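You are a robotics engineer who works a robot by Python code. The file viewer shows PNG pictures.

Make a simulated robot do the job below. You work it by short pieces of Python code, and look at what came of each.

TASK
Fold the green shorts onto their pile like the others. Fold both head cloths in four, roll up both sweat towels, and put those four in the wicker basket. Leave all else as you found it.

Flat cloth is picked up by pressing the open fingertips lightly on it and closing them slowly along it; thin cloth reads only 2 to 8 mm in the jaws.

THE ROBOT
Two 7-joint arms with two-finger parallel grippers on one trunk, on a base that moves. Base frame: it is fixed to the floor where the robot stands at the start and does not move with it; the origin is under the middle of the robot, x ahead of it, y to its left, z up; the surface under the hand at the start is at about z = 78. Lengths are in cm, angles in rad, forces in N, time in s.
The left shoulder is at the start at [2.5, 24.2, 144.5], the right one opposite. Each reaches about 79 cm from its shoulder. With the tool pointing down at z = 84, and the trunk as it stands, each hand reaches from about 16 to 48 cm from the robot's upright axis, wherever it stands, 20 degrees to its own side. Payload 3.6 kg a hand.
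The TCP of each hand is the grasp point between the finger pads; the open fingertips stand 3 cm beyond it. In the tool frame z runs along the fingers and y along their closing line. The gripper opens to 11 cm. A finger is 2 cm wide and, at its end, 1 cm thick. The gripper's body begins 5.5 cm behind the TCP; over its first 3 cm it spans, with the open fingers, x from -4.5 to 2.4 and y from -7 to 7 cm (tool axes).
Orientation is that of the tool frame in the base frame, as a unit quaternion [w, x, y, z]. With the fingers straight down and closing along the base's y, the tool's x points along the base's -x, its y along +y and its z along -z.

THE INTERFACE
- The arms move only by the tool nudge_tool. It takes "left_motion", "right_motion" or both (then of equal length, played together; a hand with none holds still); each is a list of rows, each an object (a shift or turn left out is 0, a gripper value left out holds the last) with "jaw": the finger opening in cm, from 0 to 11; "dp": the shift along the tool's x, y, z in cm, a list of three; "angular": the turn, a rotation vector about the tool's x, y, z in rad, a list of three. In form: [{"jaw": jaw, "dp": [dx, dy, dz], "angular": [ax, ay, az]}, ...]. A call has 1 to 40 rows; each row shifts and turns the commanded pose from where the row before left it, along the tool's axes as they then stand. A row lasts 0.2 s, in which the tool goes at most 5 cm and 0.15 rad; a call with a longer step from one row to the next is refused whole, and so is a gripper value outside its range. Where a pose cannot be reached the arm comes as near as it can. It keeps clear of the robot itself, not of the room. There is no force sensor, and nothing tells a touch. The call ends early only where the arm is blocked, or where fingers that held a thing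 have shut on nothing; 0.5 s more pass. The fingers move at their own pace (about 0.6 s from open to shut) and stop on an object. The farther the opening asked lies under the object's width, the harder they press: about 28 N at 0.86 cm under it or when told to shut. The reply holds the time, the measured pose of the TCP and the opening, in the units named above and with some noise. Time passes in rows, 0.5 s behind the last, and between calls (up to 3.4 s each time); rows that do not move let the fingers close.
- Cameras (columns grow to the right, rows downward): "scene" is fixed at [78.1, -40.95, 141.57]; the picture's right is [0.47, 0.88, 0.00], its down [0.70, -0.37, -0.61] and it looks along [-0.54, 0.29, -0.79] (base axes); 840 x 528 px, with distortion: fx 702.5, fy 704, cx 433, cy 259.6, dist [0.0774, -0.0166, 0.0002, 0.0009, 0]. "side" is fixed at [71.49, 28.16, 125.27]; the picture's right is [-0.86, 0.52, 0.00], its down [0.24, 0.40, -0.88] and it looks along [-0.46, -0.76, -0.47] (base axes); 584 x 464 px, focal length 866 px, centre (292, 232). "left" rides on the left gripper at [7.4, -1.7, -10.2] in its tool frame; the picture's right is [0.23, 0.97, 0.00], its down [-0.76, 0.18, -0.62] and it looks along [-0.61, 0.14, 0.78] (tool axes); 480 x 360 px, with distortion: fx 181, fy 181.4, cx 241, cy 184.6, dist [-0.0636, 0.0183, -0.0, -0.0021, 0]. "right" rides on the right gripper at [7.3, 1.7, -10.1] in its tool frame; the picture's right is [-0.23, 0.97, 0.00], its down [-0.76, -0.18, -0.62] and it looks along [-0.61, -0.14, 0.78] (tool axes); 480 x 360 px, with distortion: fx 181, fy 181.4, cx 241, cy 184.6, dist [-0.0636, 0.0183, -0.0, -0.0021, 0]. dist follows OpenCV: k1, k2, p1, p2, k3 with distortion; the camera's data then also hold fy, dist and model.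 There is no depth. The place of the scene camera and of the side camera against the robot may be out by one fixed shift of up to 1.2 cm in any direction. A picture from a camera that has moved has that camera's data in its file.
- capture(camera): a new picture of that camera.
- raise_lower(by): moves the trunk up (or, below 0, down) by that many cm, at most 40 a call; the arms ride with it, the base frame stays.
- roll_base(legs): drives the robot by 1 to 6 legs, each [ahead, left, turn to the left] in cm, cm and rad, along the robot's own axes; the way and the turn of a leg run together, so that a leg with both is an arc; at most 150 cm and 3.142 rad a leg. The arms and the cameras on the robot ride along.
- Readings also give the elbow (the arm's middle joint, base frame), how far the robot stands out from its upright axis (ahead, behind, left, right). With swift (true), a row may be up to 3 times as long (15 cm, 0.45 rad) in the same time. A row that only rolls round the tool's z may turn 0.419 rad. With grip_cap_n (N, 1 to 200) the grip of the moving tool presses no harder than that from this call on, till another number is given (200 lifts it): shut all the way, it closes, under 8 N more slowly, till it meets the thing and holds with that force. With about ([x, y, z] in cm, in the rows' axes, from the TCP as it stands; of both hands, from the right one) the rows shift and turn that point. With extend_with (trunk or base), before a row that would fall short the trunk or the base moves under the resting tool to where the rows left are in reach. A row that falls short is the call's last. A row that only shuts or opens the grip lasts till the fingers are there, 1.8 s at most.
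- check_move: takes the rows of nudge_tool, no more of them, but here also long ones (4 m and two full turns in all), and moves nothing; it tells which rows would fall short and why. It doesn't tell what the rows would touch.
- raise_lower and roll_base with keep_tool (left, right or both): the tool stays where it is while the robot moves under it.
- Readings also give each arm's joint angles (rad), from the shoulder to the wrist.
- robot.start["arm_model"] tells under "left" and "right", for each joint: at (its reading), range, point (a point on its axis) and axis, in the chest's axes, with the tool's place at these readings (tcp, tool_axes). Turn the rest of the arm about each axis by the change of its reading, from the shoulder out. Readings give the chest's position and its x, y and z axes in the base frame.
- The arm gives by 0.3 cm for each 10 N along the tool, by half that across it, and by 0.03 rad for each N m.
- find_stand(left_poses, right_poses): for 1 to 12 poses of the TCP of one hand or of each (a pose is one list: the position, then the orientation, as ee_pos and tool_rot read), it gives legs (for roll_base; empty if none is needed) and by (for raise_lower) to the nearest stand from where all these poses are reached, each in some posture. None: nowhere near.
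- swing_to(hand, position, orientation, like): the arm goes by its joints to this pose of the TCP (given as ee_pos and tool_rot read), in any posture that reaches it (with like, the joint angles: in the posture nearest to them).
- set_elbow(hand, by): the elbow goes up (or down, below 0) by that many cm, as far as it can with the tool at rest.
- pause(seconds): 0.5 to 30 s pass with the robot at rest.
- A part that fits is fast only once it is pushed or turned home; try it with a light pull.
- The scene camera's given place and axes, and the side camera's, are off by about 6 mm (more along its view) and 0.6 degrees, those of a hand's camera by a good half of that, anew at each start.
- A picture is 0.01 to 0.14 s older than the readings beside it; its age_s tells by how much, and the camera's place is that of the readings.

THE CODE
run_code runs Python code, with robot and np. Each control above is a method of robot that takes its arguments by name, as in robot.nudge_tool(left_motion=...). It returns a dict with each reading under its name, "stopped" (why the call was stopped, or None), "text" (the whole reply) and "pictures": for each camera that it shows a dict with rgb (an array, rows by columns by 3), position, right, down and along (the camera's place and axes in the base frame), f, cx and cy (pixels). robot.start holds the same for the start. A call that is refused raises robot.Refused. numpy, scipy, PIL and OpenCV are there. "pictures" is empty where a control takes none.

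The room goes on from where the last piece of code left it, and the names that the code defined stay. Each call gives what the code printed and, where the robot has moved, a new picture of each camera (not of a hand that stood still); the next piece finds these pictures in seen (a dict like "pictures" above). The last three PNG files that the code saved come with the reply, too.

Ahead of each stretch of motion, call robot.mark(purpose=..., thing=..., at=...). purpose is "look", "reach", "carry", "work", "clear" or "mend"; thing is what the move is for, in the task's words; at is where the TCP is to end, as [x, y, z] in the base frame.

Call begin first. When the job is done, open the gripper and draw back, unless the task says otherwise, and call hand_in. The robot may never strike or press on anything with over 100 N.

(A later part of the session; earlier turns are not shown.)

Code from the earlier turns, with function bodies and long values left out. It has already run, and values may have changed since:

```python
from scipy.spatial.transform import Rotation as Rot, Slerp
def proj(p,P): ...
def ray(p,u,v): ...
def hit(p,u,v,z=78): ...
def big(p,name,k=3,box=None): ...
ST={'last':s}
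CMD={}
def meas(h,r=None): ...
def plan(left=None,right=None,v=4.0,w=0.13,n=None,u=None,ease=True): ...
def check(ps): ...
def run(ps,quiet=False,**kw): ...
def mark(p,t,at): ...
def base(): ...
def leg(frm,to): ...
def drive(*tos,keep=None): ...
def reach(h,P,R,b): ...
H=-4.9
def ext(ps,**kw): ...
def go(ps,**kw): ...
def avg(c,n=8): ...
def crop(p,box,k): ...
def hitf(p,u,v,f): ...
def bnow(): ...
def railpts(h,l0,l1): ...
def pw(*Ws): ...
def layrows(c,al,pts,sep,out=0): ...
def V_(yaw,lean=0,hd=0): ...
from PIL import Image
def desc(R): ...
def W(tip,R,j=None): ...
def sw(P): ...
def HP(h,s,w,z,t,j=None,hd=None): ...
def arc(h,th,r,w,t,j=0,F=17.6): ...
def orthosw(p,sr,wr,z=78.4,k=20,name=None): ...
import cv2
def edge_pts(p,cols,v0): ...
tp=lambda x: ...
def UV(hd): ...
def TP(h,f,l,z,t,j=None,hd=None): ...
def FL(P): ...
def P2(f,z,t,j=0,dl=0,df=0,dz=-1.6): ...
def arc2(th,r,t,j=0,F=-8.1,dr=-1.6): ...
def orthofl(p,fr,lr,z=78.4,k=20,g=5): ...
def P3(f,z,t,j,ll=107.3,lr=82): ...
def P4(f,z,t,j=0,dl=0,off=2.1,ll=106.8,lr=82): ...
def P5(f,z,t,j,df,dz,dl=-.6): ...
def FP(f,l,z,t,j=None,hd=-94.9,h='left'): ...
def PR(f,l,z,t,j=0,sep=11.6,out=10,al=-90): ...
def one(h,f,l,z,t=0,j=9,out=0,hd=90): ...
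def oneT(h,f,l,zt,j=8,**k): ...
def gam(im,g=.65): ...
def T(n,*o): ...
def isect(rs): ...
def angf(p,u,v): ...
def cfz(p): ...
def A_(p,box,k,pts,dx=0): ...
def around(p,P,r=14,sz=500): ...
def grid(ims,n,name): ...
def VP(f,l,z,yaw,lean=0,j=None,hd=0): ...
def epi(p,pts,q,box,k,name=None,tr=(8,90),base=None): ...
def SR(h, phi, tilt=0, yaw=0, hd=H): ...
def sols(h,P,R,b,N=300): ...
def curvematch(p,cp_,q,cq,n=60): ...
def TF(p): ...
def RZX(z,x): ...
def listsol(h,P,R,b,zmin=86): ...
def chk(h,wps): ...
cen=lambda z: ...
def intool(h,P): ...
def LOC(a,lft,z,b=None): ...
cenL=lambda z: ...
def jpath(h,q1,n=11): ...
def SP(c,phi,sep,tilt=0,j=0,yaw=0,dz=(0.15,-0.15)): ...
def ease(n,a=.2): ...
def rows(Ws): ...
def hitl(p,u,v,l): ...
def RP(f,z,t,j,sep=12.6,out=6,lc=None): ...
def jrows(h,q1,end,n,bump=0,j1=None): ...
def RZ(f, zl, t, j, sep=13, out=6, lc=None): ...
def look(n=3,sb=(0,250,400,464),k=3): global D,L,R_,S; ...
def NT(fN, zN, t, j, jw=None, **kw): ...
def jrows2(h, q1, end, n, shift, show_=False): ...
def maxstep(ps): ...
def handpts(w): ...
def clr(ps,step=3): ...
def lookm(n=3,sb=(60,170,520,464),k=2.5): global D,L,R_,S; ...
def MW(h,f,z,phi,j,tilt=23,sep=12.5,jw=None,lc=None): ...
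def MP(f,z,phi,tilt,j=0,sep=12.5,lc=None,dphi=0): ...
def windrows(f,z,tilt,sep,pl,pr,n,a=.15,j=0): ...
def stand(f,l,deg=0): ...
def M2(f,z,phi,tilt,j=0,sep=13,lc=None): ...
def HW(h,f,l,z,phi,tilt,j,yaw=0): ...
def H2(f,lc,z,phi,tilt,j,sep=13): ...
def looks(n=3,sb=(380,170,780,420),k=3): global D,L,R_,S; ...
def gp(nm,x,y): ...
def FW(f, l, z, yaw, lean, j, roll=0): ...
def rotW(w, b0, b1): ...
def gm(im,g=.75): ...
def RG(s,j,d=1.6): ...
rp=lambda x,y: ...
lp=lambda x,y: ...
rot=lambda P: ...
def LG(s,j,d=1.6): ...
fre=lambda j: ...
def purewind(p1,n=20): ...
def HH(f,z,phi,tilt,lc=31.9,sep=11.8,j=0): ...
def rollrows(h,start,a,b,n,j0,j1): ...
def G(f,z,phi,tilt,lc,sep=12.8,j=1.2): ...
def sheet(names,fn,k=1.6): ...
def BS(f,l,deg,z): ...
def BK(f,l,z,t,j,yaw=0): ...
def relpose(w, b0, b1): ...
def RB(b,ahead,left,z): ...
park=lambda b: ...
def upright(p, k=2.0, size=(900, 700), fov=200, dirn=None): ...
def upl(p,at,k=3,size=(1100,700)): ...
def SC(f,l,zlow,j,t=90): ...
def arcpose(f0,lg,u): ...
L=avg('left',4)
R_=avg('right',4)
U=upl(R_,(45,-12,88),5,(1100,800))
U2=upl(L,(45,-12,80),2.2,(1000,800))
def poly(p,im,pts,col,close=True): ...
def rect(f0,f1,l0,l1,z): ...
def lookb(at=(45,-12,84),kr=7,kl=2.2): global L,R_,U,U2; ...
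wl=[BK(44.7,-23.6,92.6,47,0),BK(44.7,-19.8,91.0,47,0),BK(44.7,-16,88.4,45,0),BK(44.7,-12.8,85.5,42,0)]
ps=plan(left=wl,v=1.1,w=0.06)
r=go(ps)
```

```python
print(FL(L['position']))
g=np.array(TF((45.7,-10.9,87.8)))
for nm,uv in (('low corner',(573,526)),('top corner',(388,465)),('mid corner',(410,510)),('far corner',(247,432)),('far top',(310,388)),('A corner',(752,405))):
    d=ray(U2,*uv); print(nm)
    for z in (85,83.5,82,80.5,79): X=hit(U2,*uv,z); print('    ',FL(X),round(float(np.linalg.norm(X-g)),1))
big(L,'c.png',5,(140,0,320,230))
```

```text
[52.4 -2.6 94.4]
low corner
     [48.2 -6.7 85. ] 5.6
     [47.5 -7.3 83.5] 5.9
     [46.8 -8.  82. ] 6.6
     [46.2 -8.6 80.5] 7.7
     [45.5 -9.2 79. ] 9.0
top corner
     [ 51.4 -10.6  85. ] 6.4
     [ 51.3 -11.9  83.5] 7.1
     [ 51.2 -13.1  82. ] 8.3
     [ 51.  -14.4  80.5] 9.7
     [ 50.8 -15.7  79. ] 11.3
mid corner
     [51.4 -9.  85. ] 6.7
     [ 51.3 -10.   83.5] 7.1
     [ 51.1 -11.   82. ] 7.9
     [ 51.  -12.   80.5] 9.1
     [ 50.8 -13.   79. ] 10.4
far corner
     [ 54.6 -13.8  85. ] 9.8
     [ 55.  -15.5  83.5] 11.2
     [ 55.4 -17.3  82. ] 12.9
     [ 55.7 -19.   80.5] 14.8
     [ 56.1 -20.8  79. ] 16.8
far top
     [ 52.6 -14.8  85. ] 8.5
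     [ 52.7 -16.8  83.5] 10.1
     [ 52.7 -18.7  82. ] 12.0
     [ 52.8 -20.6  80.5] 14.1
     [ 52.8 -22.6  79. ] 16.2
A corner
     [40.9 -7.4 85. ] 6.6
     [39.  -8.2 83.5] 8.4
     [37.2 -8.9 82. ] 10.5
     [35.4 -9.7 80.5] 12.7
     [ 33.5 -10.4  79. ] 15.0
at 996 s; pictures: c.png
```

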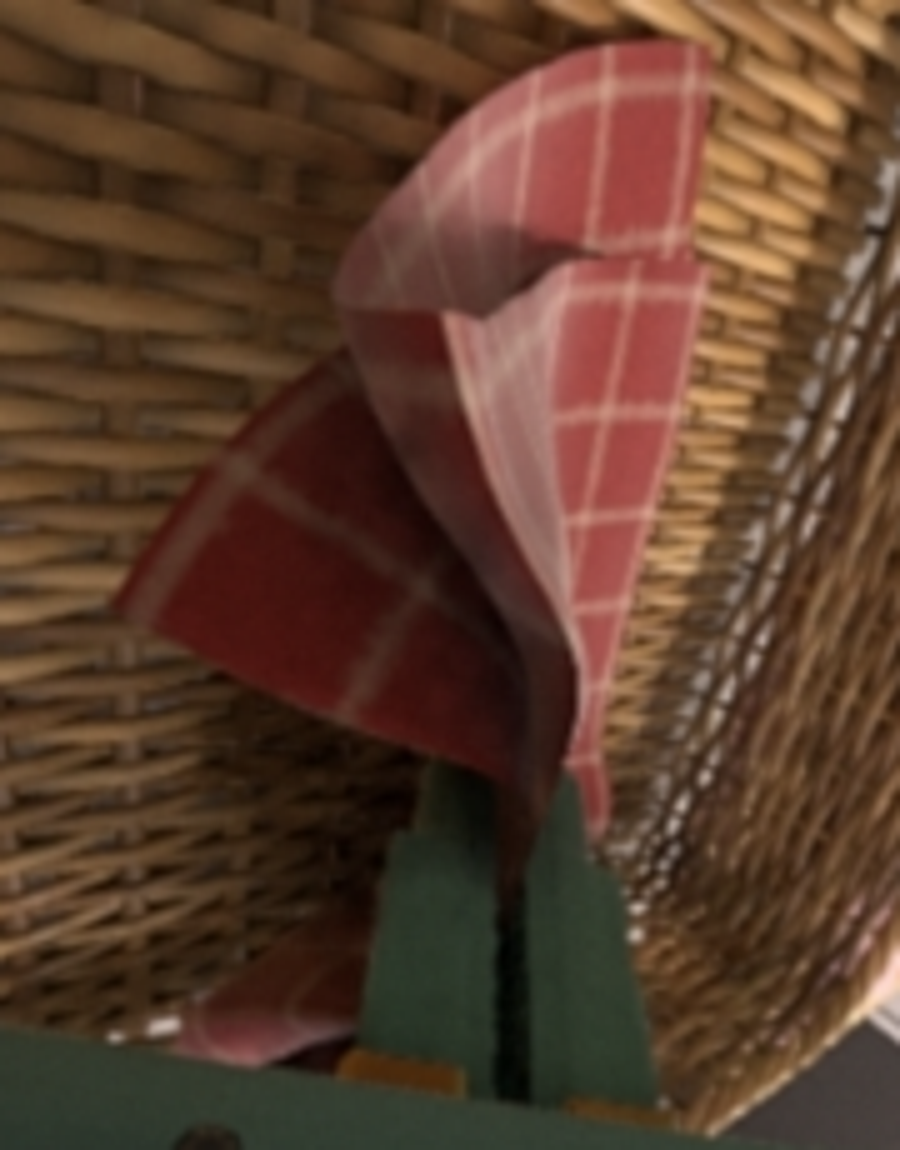

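```python
wl=[BK(46.8,-12.4,84.7,41,0),BK(46.6,-11.6,83.2,40,0),BK(44.0,-10.9,82.3,38,0)]
ps=plan(left=wl,v=0.9,w=0.06); print(len(ps['left']),maxstep(ps))
mark('carry','red head cloth',wl[-1][0])
r=go(ps)
lookb((46,-12,80),kl=2.0)
```

```text
11 {'left': (np.float64(0.9), np.float64(0.01))}
every row is in reach
t 998.3 stopped None base [5.53, -65.28, -1.387] chest [6.09, -67.49, 130.69] trunk [-42.0, 34.3] out [44.0, 31.0, 70.0, 49.0]
  left [ 68.81 -84.93  84.95] err [-0.06 -0.01  0.06] 0.003 jaw 0.27 q [-0.332, 1.401, -0.55, 1.34, -0.082, 0.353, -0.454] el [60.08, -59.21, 123.39]
  right [  15.58 -102.32  112.62] err [0.   0.05 0.02] 0.002 jaw 4.84 q [1.052, 0.693, -1.342, 1.986, -1.213, 0.471, -1.091] el [-30.81, -98.59, 117.01]
at 999 s; pictures: scene, left, side, a.png, b.png
```

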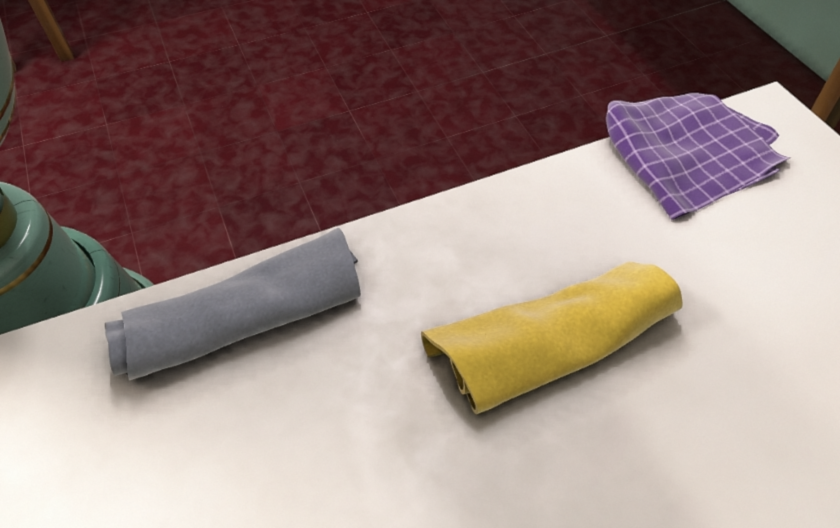

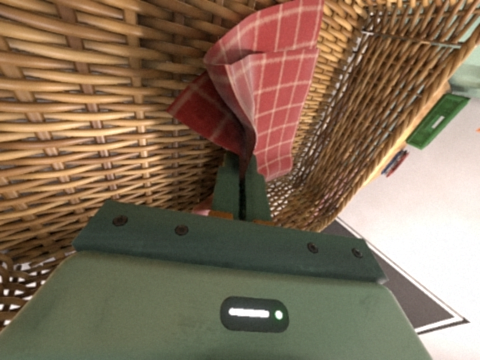

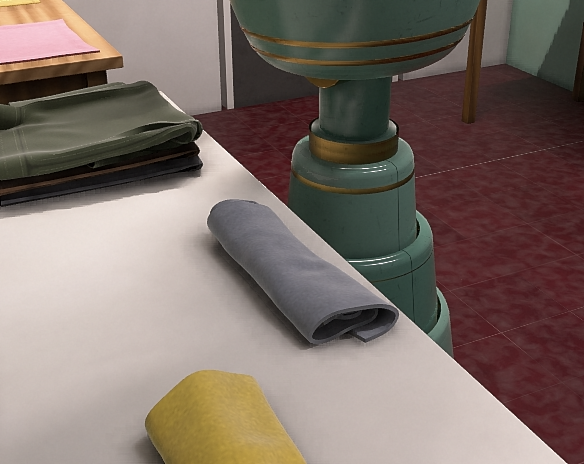

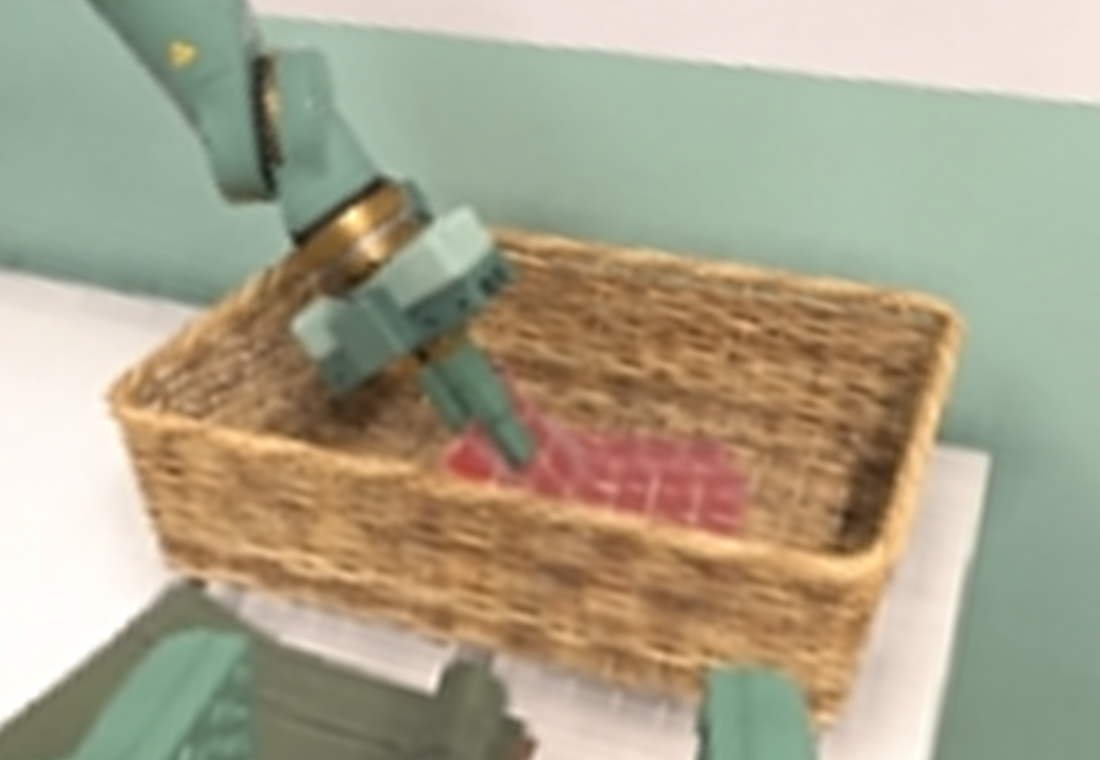

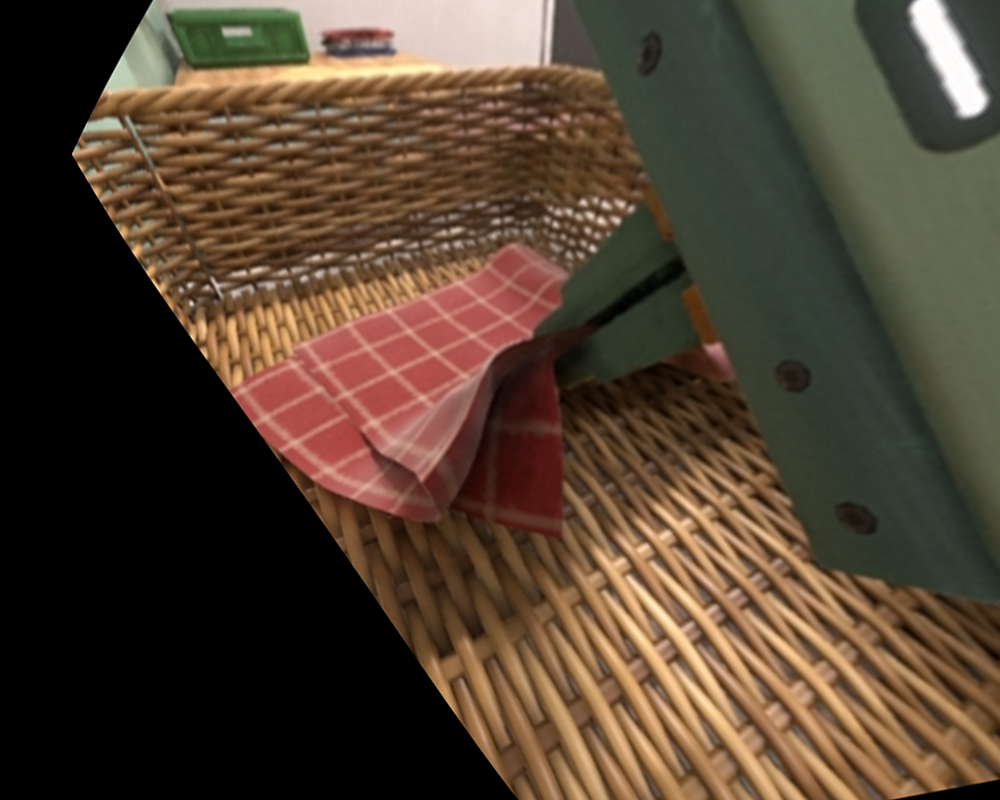

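```python
P,R=meas('left'); g=P+R.apply([1,0,-0.2]); print('grip',FL(g))
for z in (82,81,80,79.4,78.8,78.2): X=hit(U2,560,535,z); print('    ',FL(X),round(float(np.linalg.norm(X-g)),1))
for z in (79.6,79,78.4):
    a=hit(U2,295,350,z); b_=hit(U2,515,243,z); c=hit(U2,232,390,z); print(z,FL(a),FL(b_),FL(c),round(float(np.linalg.norm(a-b_)),1))
print([FL(hit(U2,*uv,78.5)) for uv in ((222,308),(400,272),(530,245))])
big(L,'c.png',5,(140,0,340,230))
```

```text
grip [44.9 -8.9 85.1]
     [47.9 -5.  82. ] 5.8
     [47.6 -5.4 81. ] 6.0
     [47.2 -5.8 80. ] 6.4
     [47.  -6.  79.4] 6.7
     [46.7 -6.2 78.8] 7.1
     [46.5 -6.4 78.2] 7.5
79.6 [ 53.2 -20.3  79.6] [ 37.3 -26.1  79.6] [ 56.2 -18.6  79.6] 17.0
79 [ 53.3 -21.2  79. ] [ 36.6 -27.3  79. ] [ 56.4 -19.4  79. ] 17.8
78.4 [ 53.4 -22.2  78.4] [ 35.9 -28.5  78.4] [ 56.6 -20.2  78.4] 18.6
[array([ 56.7, -28.6,  78.5]), array([ 45.5, -27.9,  78.5]), array([ 35.1, -27.4,  78.5])]
at 999 s; pictures: c.png
```

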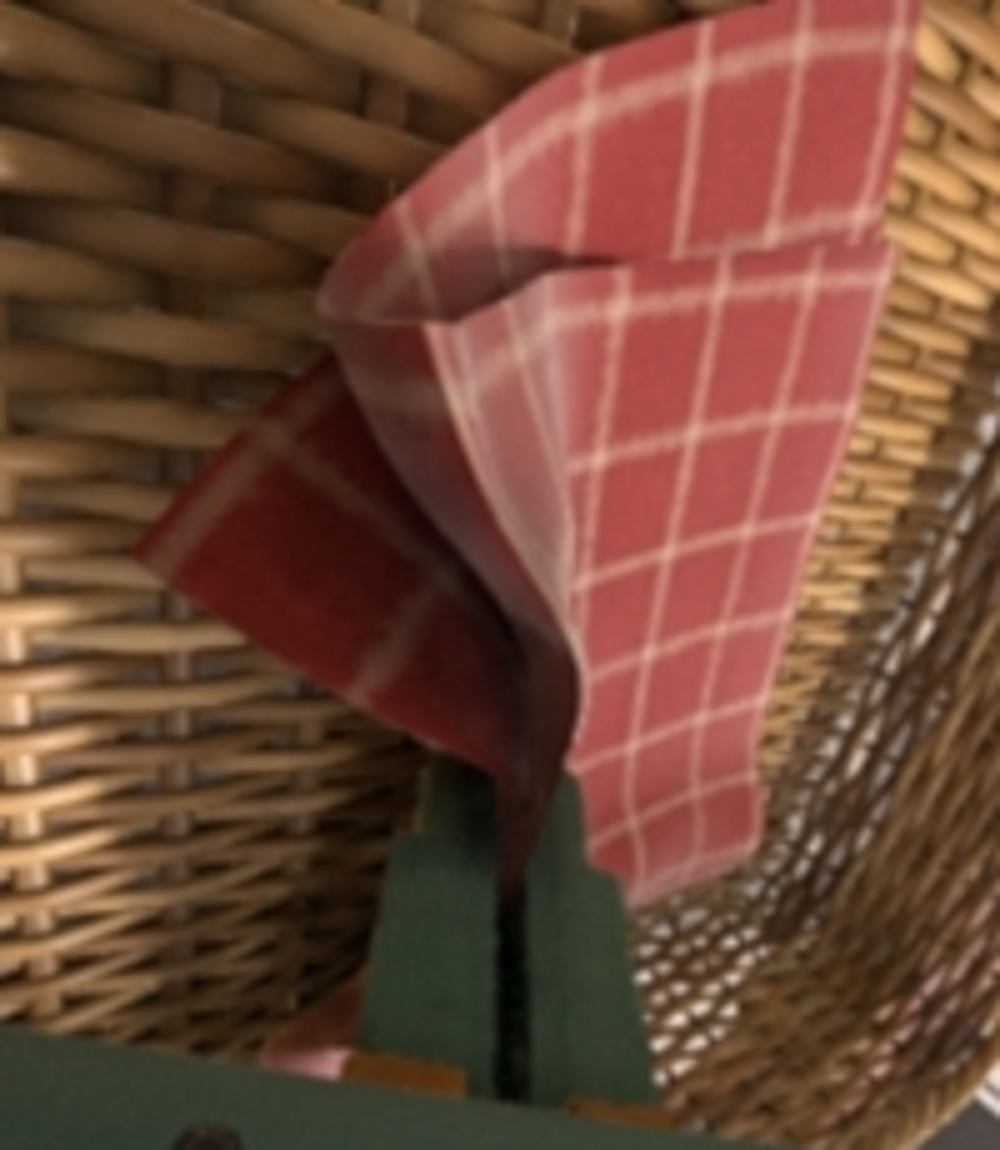

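```python
wl=[BK(44.1,-10.3,81.2,38,0),BK(43.0,-9.9,80.3,38,0)]
ps=plan(left=wl,v=0.6,w=0.06); print(len(ps['left']),maxstep(ps))
X=handpts(ps['left'][-1]); print(np.round([FL(x) for x in X],1).tolist())
mark('carry','red head cloth',wl[-1][0])
r=go(ps)
lookb((46,-12,80),kl=2.0)
```

```text
7 {'left': (np.float64(0.52), np.float64(0.0))}
[[42.0, -9.1, 79.8], [42.0, -10.7, 81.1], [44.0, -9.1, 79.8], [44.0, -10.7, 81.1], [38.5, 0.9, 82.9], [38.5, -10.1, 91.5], [45.4, 0.9, 82.9], [45.4, -10.1, 91.5], [52.0, 0.6, 89.1], [52.0, -4.1, 92.8], [38.0, 0.6, 93.9], [48.0, 0.6, 93.9], [43.0, -3.3, 97.0], [43.0, 4.6, 90.8]]
every row is in reach
t 1000.2 stopped None base [5.53, -65.28, -1.387] chest [6.07, -67.49, 130.69] trunk [-42.0, 34.3] out [44.0, 31.0, 70.0, 49.0]
  left [ 67.97 -83.85  82.97] err [ 0.01 -0.01  0.08] 0.005 jaw 0.29 q [-0.351, 1.339, -0.531, 1.312, -0.089, 0.349, -0.501] el [59.5, -58.49, 121.7]
  right [  15.56 -102.33  112.62] err [-0.02  0.04  0.02] 0.002 jaw 4.84 q [1.052, 0.693, -1.342, 1.986, -1.213, 0.471, -1.091] el [-30.81, -98.59, 117.01]
at 1000 s; pictures: scene, left, side, a.png, b.png
```

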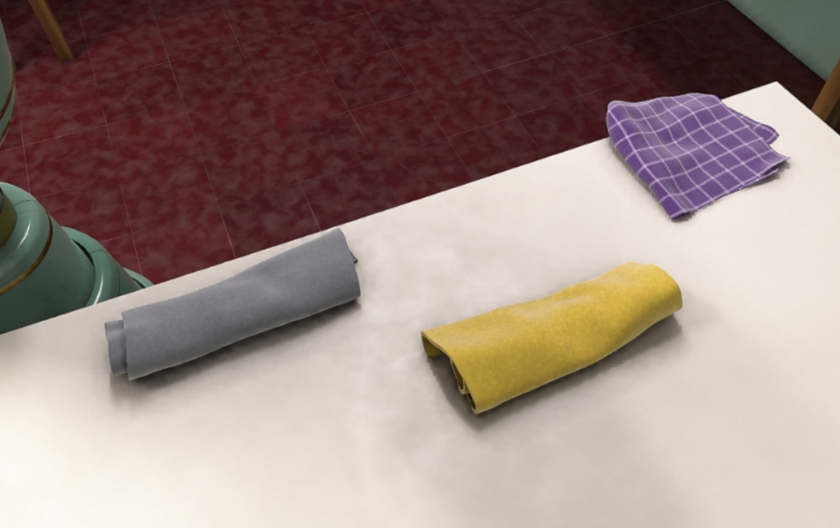

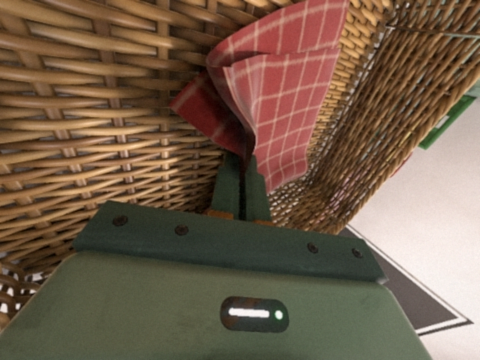

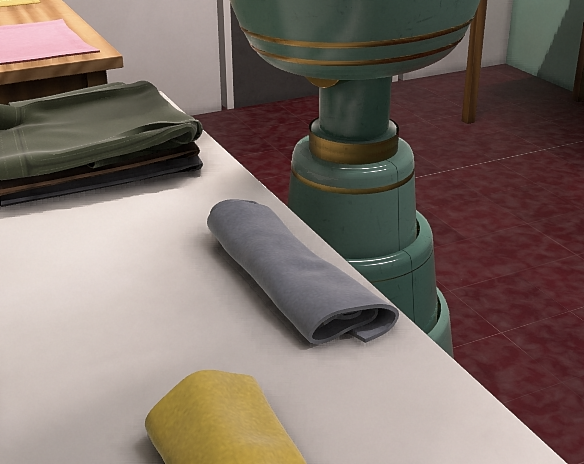

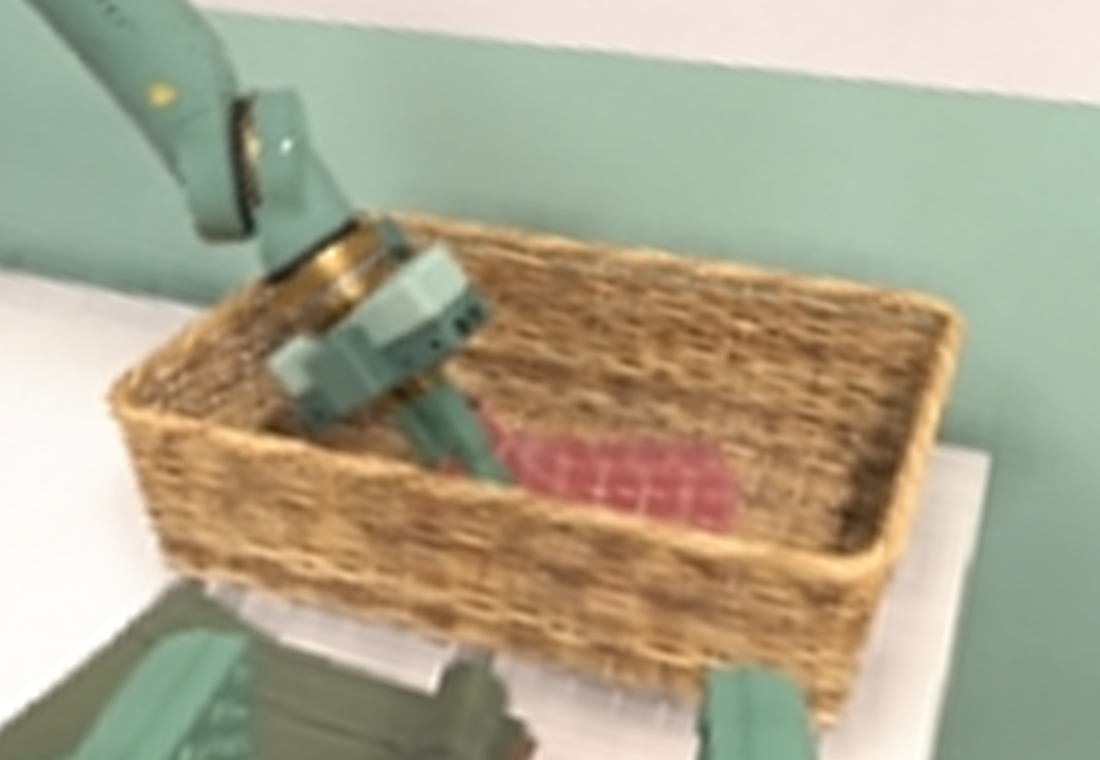

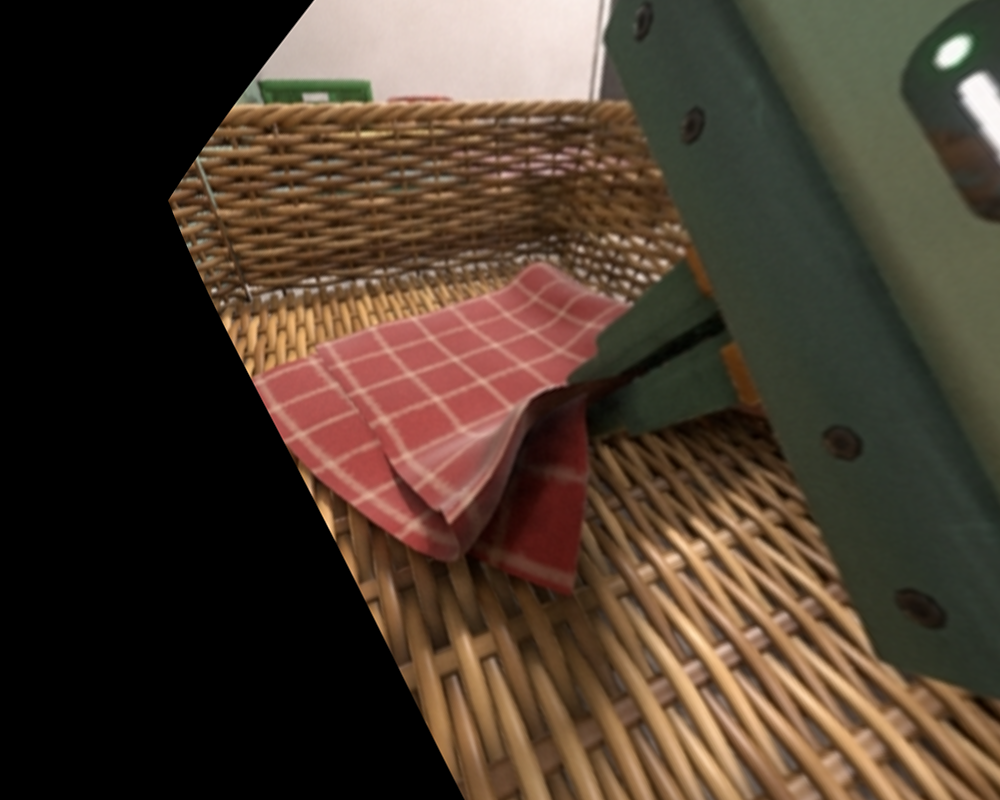

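```python
p0={'left':[BK(43,-10.3,80.65,38,1.4),BK(43,-10.3,81.0,38,2.5)]}
wl=[BK(43,-8.6,81.5,35,3),BK(43,-6.8,82.9,30,3.2),BK(43,-5.2,86.2,26,3.4),BK(42.5,-5,93,30,3.6)]
ps=ext(p0,left=wl,v=1.2,w=0.06); print(len(ps['left']),maxstep(ps))
def wallgap(w):
    P,R,j=w; pts=[[x,y,z] for x in(-4.5,2.4) for y,z in((7,-5.5),(-7,-5.5),(7,-8.5),(-7,-8.5),(5.6,-11.8),(-5.6,-11.8))]+[[x,y,z] for x in(6,9.2) for y in(-3.4,0) for z in(-8.5,-12)]+[[sx,sy*((j or 0)/2+1.5),z] for sx in(-1,1) for sy in(-1,1) for z in(0,-3)]+[[sx,sy*((j or 0)/2+1),3.1] for sx in(-1,1) for sy in(-1,1)]
    F=np.array([FL(x) for x in P+R.apply(pts)]); t=np.clip((F[:,2]-78.8)/9.5,0,1)
    d=np.min([3.7+2.1*t-F[:,1],F[:,1]+27.8+2.5*t,F[:,0]-34+1.2*t,57+1.2*t-F[:,0]],0)
    d=np.where(F[:,2]>89,np.where(d>0,np.hypot(d,F[:,2]-89),F[:,2]-89),d); return round(float(d.min()),1)
print([wallgap(w) for w in ps['left']])
mark('clear','red head cloth',wl[-1][0])
r=go(ps)
lookb((45,-14,79),kl=2.4)
```

```text
18 {'left': (np.float64(1.14), np.float64(0.036))}
[2.5, 2.5, 2.4, 2.1, 1.7, 1.3, 0.9, 1.6, 1.4, 1.6, 2.6, 3.5, 4.3, 5.3, 6.3, 7.3, 7.9, 8.1]
every row is in reach
t 1004.1 stopped None base [5.53, -65.28, -1.387] chest [6.09, -67.51, 130.67] trunk [-42.0, 34.3] out [44.0, 31.0, 70.0, 49.0]
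  left [ 67.79 -79.24  95.99] err [-0.06  0.03  0.16] 0.002 jaw 3.68 q [-0.208, 1.963, -1.044, 1.765, 0.827, 0.436, -1.086] el [60.2, -63.62, 139.5]
  right [  15.57 -102.33  112.61] err [-0.01  0.04  0.01] 0.002 jaw 4.84 q [1.052, 0.693, -1.344, 1.986, -1.213, 0.471, -1.089] el [-30.81, -98.59, 117.01]
at 1004 s; pictures: scene, left, side, a.png, b.png
```

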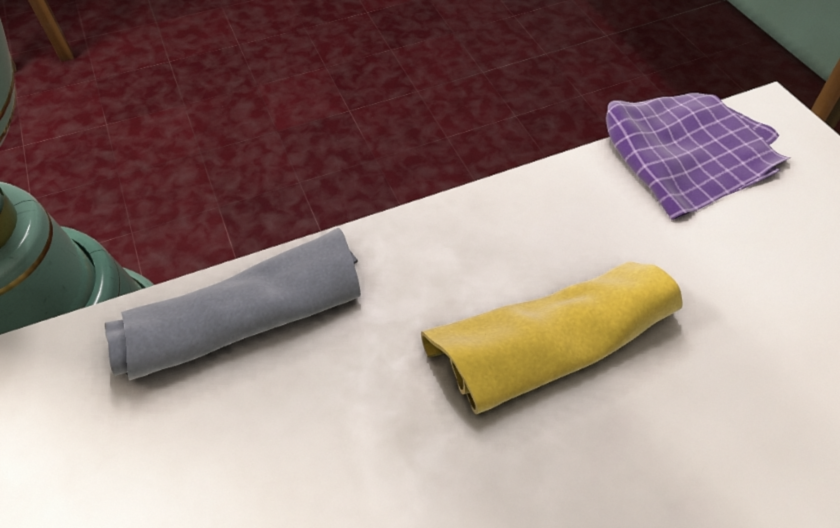

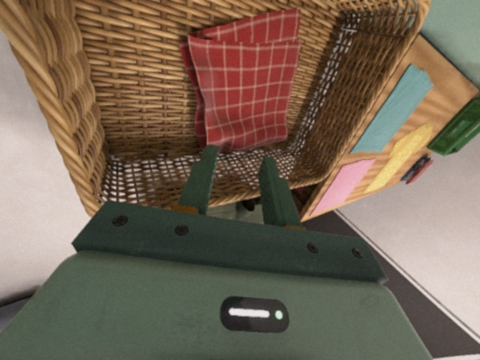

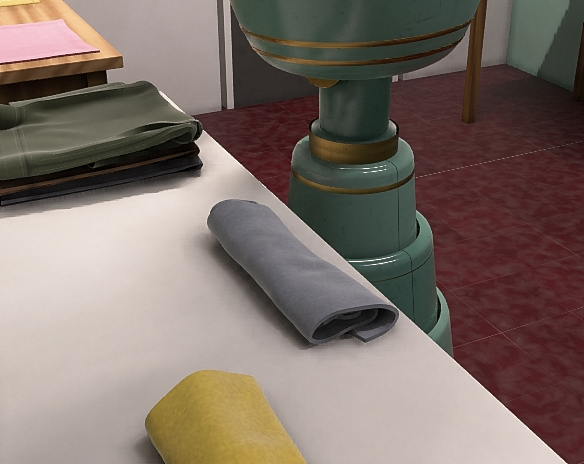

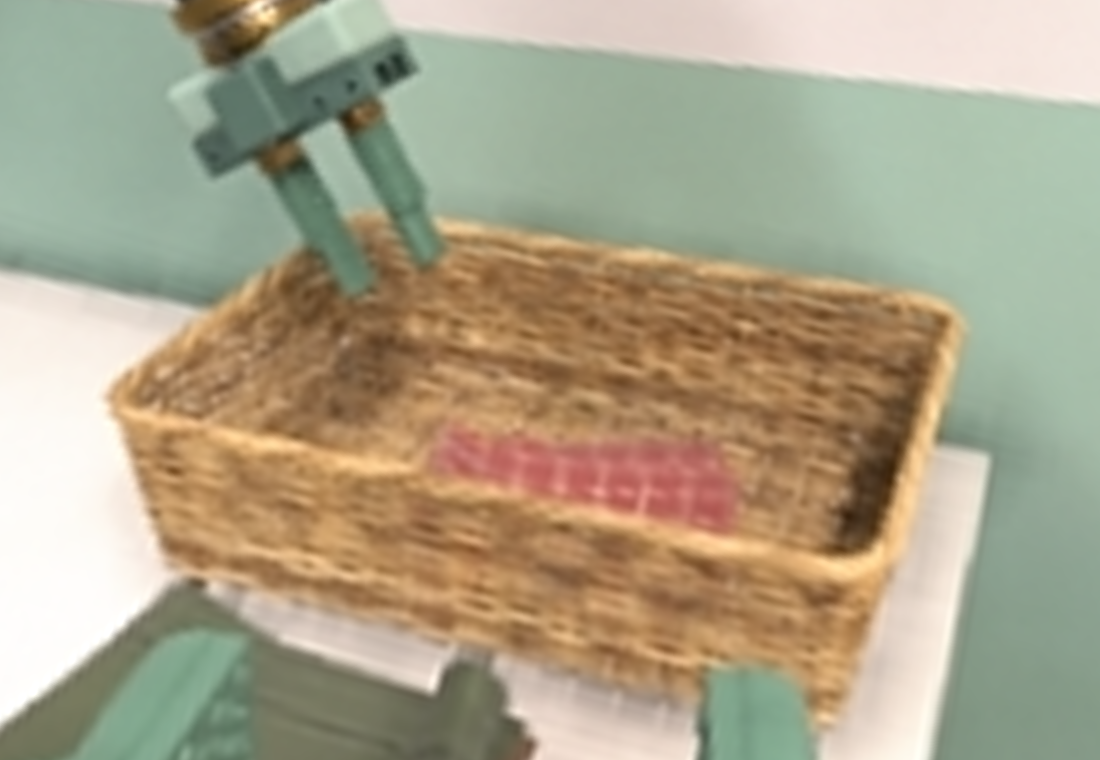

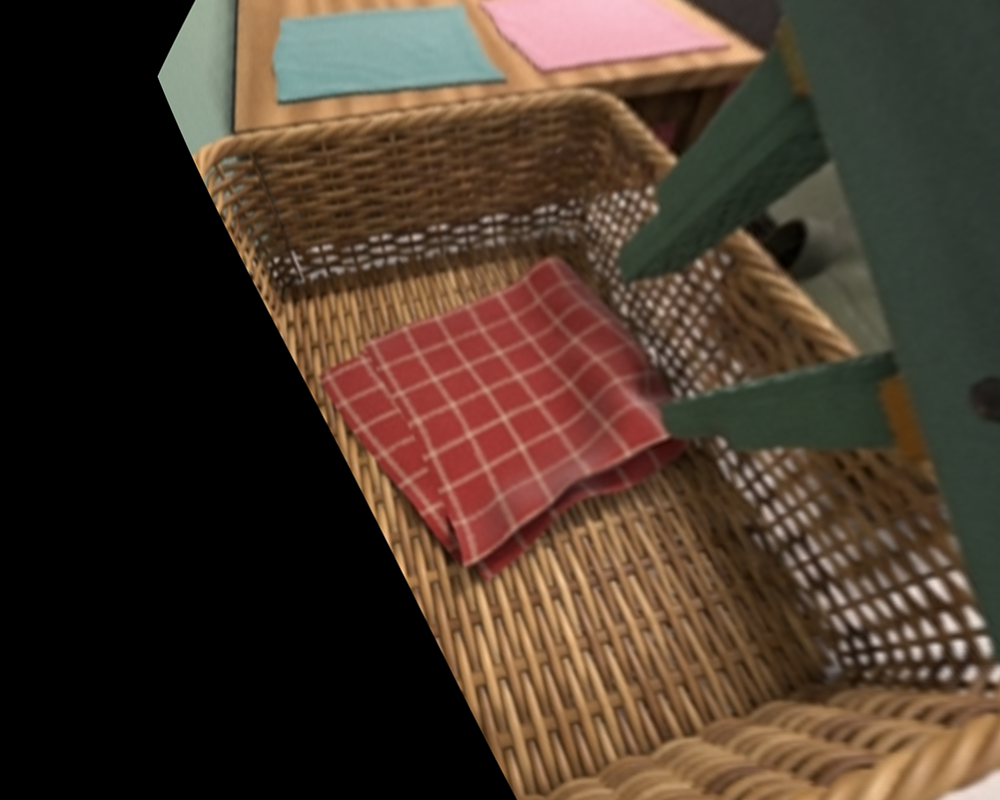

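```python
Image.fromarray(orthofl(L,(28,62),(-34,10),z=79.3,k=22)).save('a.png'); Lred=L
bP=BS(-53.5,62,-30,131)
w=SC(-4.5,90.5,73.6,7); print(round(reach('left',w[0],w[1],bP),1)); _=listsol('left',w[0],w[1],bP)
f0=base(); t1=np.array([bP[0],bP[1],np.radians(bP[2])]); lg=leg(f0,t1); print(lg)
w=(*CMD['left'],3.6); el=np.array(ST['last']['left_elbow']); wr=(*CMD['right'],4.8)
for u in np.linspace(0,1,7):
    bb=arcpose(f0,lg,u); print(np.round(FL([bb[0],bb[1],0])[:2],1),FL(tp(relpose(w,bnow(),bb))),FL(relpose((el,Rot.identity(),0),bnow(),bb)[0]),FL(tp(relpose(wr,bnow(),bb))))
print(handpts(w)[:,2].min())
```

```text
55.7
    -1 [ 0.03 -0.2   1.29  0.98  2.54 -1.22  2.5 ] el [-39.7  78.1  99.7]
    -1 [-0.32  0.21  0.14  0.98 -2.27 -1.09  1.77] el [-41.8  91.2 101.7]
    -1 [-0.32  0.38 -0.19  0.98 -1.8  -1.25  1.67] el [-39.3  94.5 102.8]
    -1 [-0.12  0.65 -0.95  0.98 -0.97 -1.68  1.74] el [-31.8  97.1 104.8]
    -1 [ 0.33  0.69 -1.96  0.98 -0.01 -2.17  2.16] el [-23.7  93.4 105.8]
    1 [ 0.   -0.19  1.24  0.98 -1.21  1.2  -1.32] el [-40.1  78.5  99.7]
    1 [-0.09 -0.14  1.01  0.98 -0.92  1.1  -1.39] el [-41.6  80.7  99.8]
    1 [ 0.4  -0.15  2.11  0.98 -2.24  1.71 -1.4 ] el [-31.1  74.5 100.8]
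    1 [-0.32  0.34 -0.11  0.98  0.56  1.2  -2.12] el [-40.   93.7 102.5]
    1 [ 0.32  0.7  -1.92  0.98  1.6   2.16 -2.5 ] el [-23.9  93.6 105.7]
[-66.6405300946453, 9.119511211731467, 0.777880091053979]
[-20.8   5.2] [42.5 -5.  93.1] [ 33.5  11.5 139.5] [ -4.7 -30.1 112. ]
[-23.   16.2] [41.1 14.2 93.1] [ 30.1  29.4 139.5] [ -2.4 -16.8 112. ]
[-26.6  26.8] [37.2 33.2 93.1] [ 24.3  46.8 139.5] [ -2.   -3.2 112. ]
[-31.6  36.8] [30.9 51.4 93.1] [ 16.3  63.3 139.5] [ -3.2  10.2 112. ]
[-37.8  46.1] [22.2 68.7 93.1] [  6.3  78.6 139.5] [ -6.3  23.5 112. ]
[-45.1  54.6] [11.5 84.7 93.1] [ -5.6  92.4 139.5] [-11.   36.2 112. ]
[-53.5  62. ] [-1.3 99.2 93.1] [-19.2 104.6 139.5] [-17.2  48.2 112. ]
91.75
at 1004 s; pictures: a.png
```

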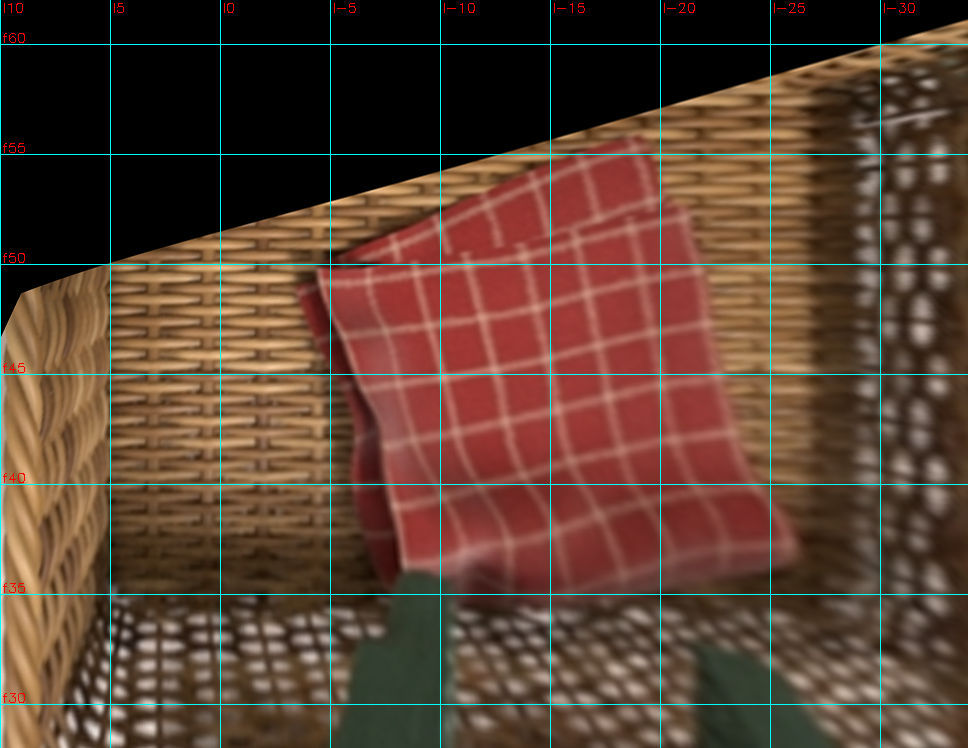

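```python
mark('reach','purple head cloth',TP('left',-6,90.5,77.9,88)[0])
r=drive(stand(-53.5,62,-30))
print(FL(tp((*CMD['left'],0))))
wl=[TP('left',-11.5,96,90,48,4.6,hd=H-32),TP('left',-16,92,83,70,5.4,hd=H-13),TP('left',-16,90.5,78.2,84,6)]
ps=plan(left=wl,v=2.2,w=0.1); print(len(ps['left']),maxstep(ps)); check(ps)
for i in range(0,len(ps['left']),2):
    X=np.array([FL(x) for x in handpts(ps['left'][i])]); k=X[:,0]>-12
    print(i,'fmax %.1f'%X[:,0].max(),'zmin over cloth',X[k,2].min() if k.any() else None)
```

```text
t 1007.9 stopped None base [-21.98, -6.81, -0.605] chest [-19.88, -7.89, 130.69] trunk [-42.0, 34.3] out [44.0, 31.0, 70.0, 49.0]
  left [32.16 27.27 95.97] err [0. 0. 0.] 0.0 jaw 3.68 q [-0.208, 1.963, -1.044, 1.763, 0.826, 0.438, -1.084] el [15.7, 33.08, 139.49]
  right [ 11.4  -25.9  112.62] err [0. 0. 0.] 0.0 jaw 4.84 q [1.052, 0.695, -1.344, 1.986, -1.213, 0.471, -1.089] el [-24.19, -55.89, 117.0]
[-1.1 98.6 93.3]
22 {'left': (np.float64(2.12), np.float64(0.064))}
every row is in reach
0 fmax 1.9 zmin over cloth 91.8
2 fmax -2.2 zmin over cloth 90.9
4 fmax -5.8 zmin over cloth 89.6
6 fmax -8.5 zmin over cloth 92.9
8 fmax -10.4 zmin over cloth 91.8
10 fmax -12.1 zmin over cloth None
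12 fmax -13.5 zmin over cloth None
14 fmax -14.4 zmin over cloth None
16 fmax -14.8 zmin over cloth None
18 fmax -15.2 zmin over cloth None
20 fmax -15.6 zmin over cloth None
at 1008 s; pictures: scene, right, left, side
```

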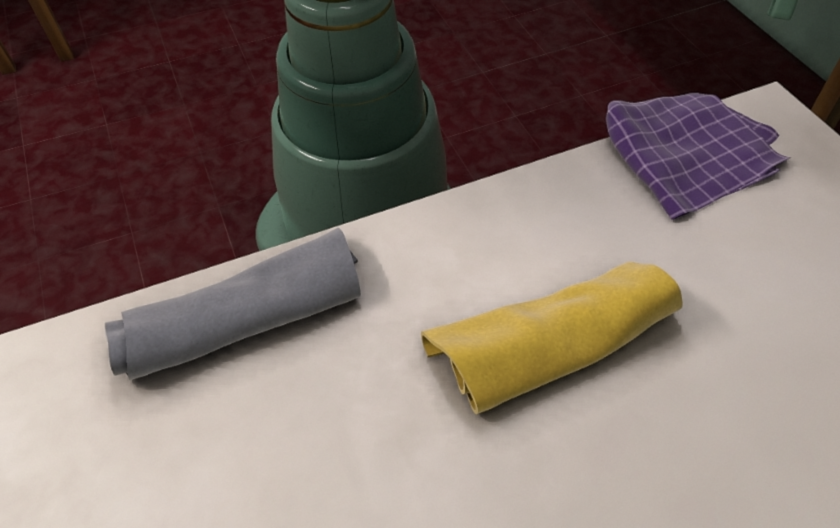

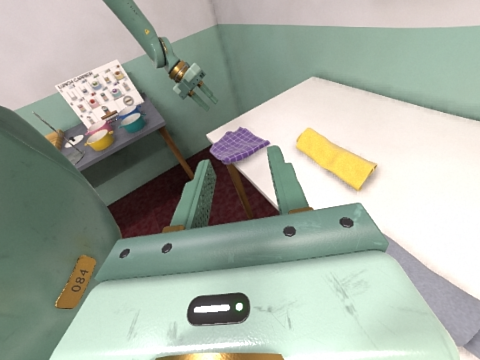

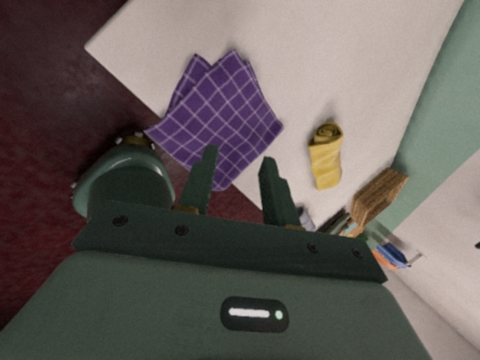

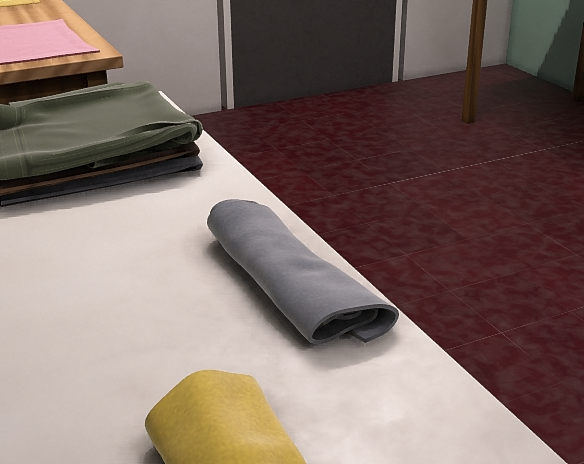

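```python
Lp=avg('left',4)
Image.fromarray(orthofl(Lp,(-14,14),(76,106),z=78.8,k=28)).save('b.png')
r=run(ps)
S=avg('scene',3); L=avg('left',4)
U=upl(L,(-7,91,78.3),4); Image.fromarray(U['rgb']).save('a.png')
```

```text
t 1013.1 stopped None base [-21.96, -6.83, -0.606] chest [-19.88, -7.86, 130.69] trunk [-42.0, 34.3] out [44.0, 31.0, 51.0, 49.0]
  left [14.58 19.68 78.65] err [ 0.06  0.08 -0.02] 0.006 jaw 5.88 q [0.002, 0.803, -1.662, 1.323, 1.218, 2.346, -2.822] el [5.8, 28.6, 106.89]
  right [ 11.39 -25.88 112.63] err [-0.01  0.02  0.01] 0.003 jaw 4.84 q [1.052, 0.693, -1.344, 1.986, -1.213, 0.471, -1.089] el [-24.19, -55.89, 117.0]
at 1013 s; pictures: scene, left, side, b.png, a.png
```

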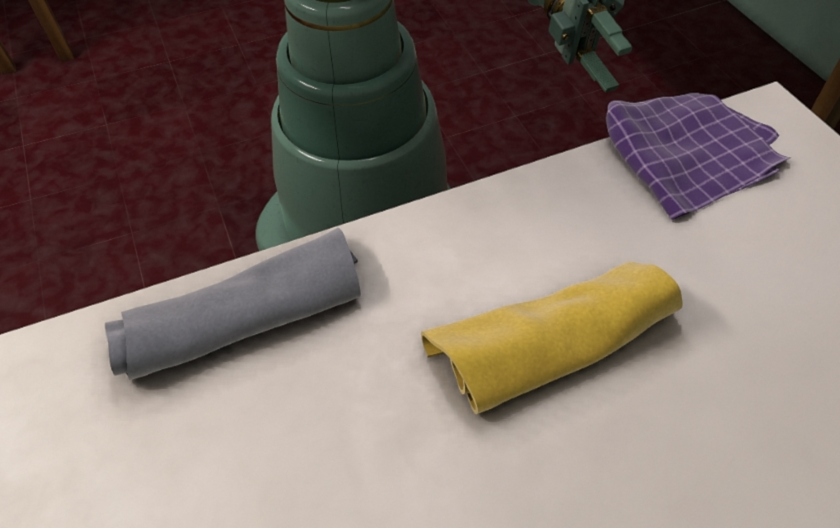

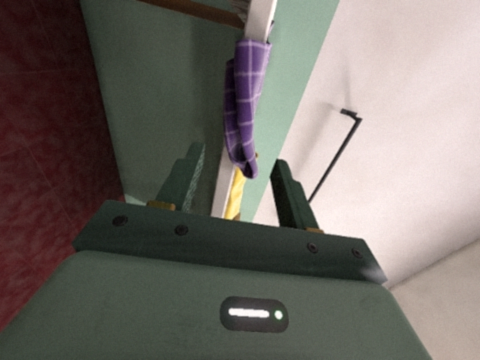

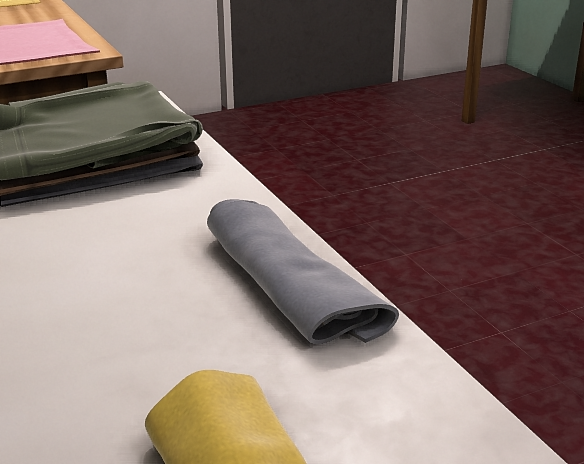

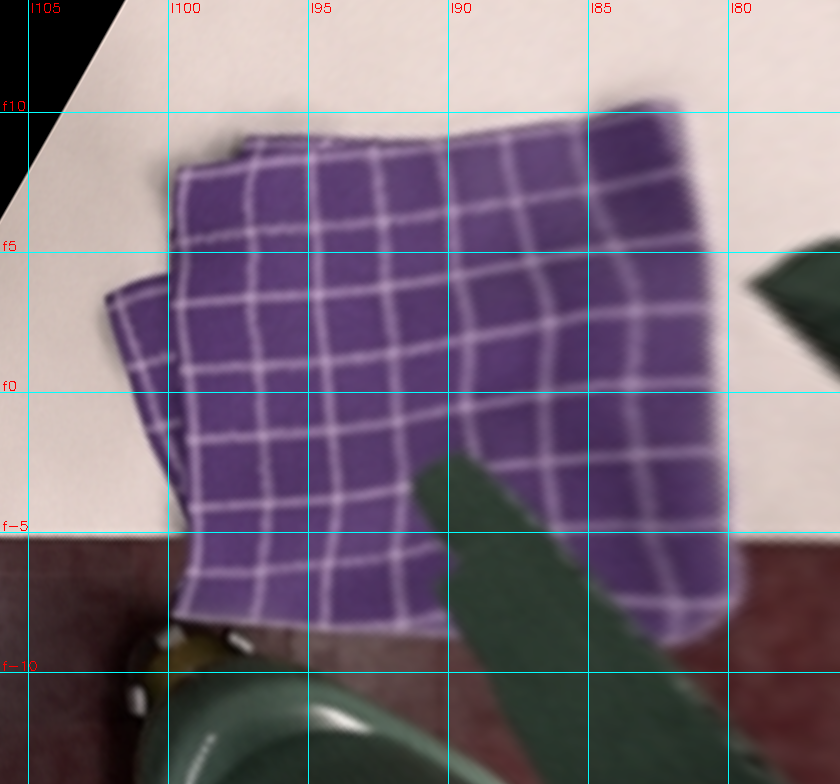

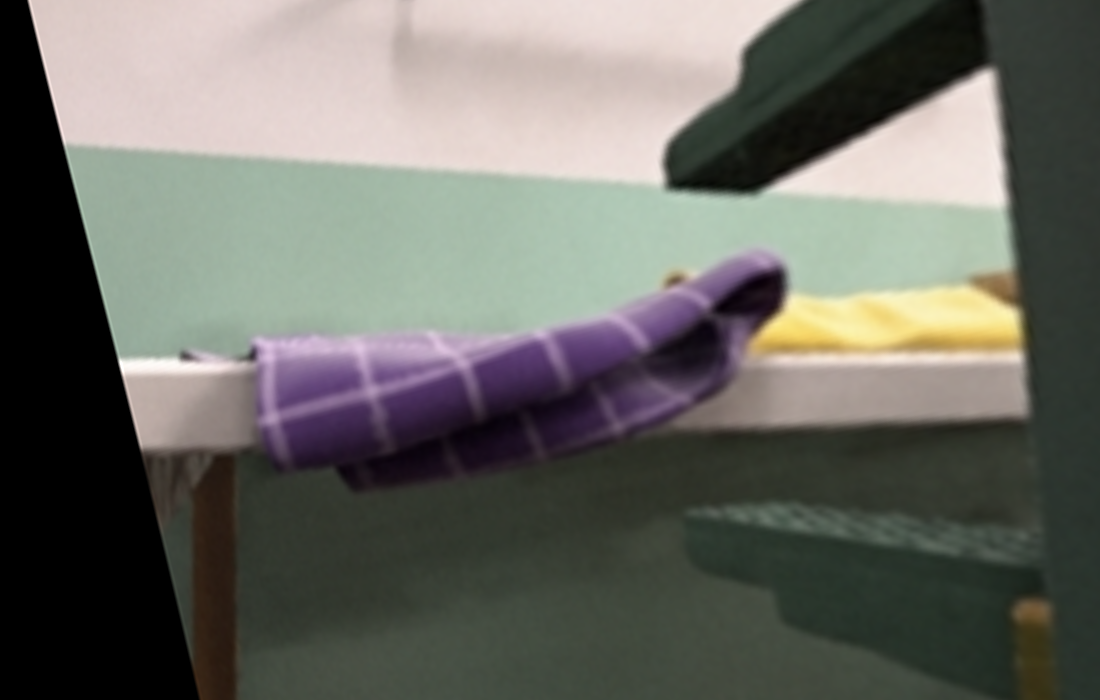

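```python
for nm,uv in (('edge top L',(150,378)),('edge bot L',(160,452)),('edge top R',(900,362)),('edge bot R',(900,421))):
    print(nm,hitf(U,*uv,-5.35))
for nm,uv in (('low hem L',(355,490)),('low 460',(462,478)),('low 542',(542,460)),('low 620',(620,436)),('low 697',(697,403)),('top 485',(485,418)),('top 570',(570,388)),('top 648',(648,352)),('ridge 545',(540,332)),('ridge 610',(610,312))):
    print(nm,[hitf(U,*uv,f).tolist() for f in (-6,-7,-8.5)])
P,R=meas('left'); j=ST['last']['left_gripper_width']
im=np.array(crop(S,(560,0,700,140),7)).astype(np.uint8).copy()
for sx in(-1,1):
    for y in (j/2,j/2+1,-j/2,-j/2-1):
        u,v=proj(S,P+R.apply([sx,y,3.1])); cv2.circle(im,(int((u-560+.5)*7),int((v+.5)*7)),3,(255,255,0),-1)
Image.fromarray(im).save('a.png')
```

```text
edge top L [ -5.35 101.88  77.52]
edge bot L [ -5.35 101.62  75.51]
edge top R [-5.35 76.88 77.92]
edge bot R [-5.35 76.89 75.75]
low hem L [[-6.0, 96.5, 74.31], [-7.0, 96.58, 74.47], [-8.5, 96.7, 74.71]]
low 460 [[-6.0, 93.41, 74.51], [-7.0, 93.62, 74.66], [-8.5, 93.94, 74.89]]
low 542 [[-6.0, 90.93, 74.95], [-7.0, 91.25, 75.08], [-8.5, 91.72, 75.28]]
low 620 [[-6.0, 88.34, 75.6], [-7.0, 88.77, 75.71], [-8.5, 89.41, 75.86]]
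low 697 [[-6.0, 85.62, 76.6], [-7.0, 86.16, 76.66], [-8.5, 86.98, 76.75]]
top 485 [[-6.0, 92.72, 76.27], [-7.0, 92.96, 76.35], [-8.5, 93.32, 76.46]]
top 570 [[-6.0, 90.02, 77.14], [-7.0, 90.38, 77.18], [-8.5, 90.91, 77.23]]
top 648 [[-6.0, 87.37, 78.26], [-7.0, 87.84, 78.25], [-8.5, 88.54, 78.24]]
ridge 545 [[-6.0, 90.99, 78.86], [-7.0, 91.31, 78.83], [-8.5, 91.78, 78.77]]
ridge 610 [[-6.0, 88.68, 79.52], [-7.0, 89.09, 79.45], [-8.5, 89.71, 79.36]]
at 1013 s; pictures: a.png
```

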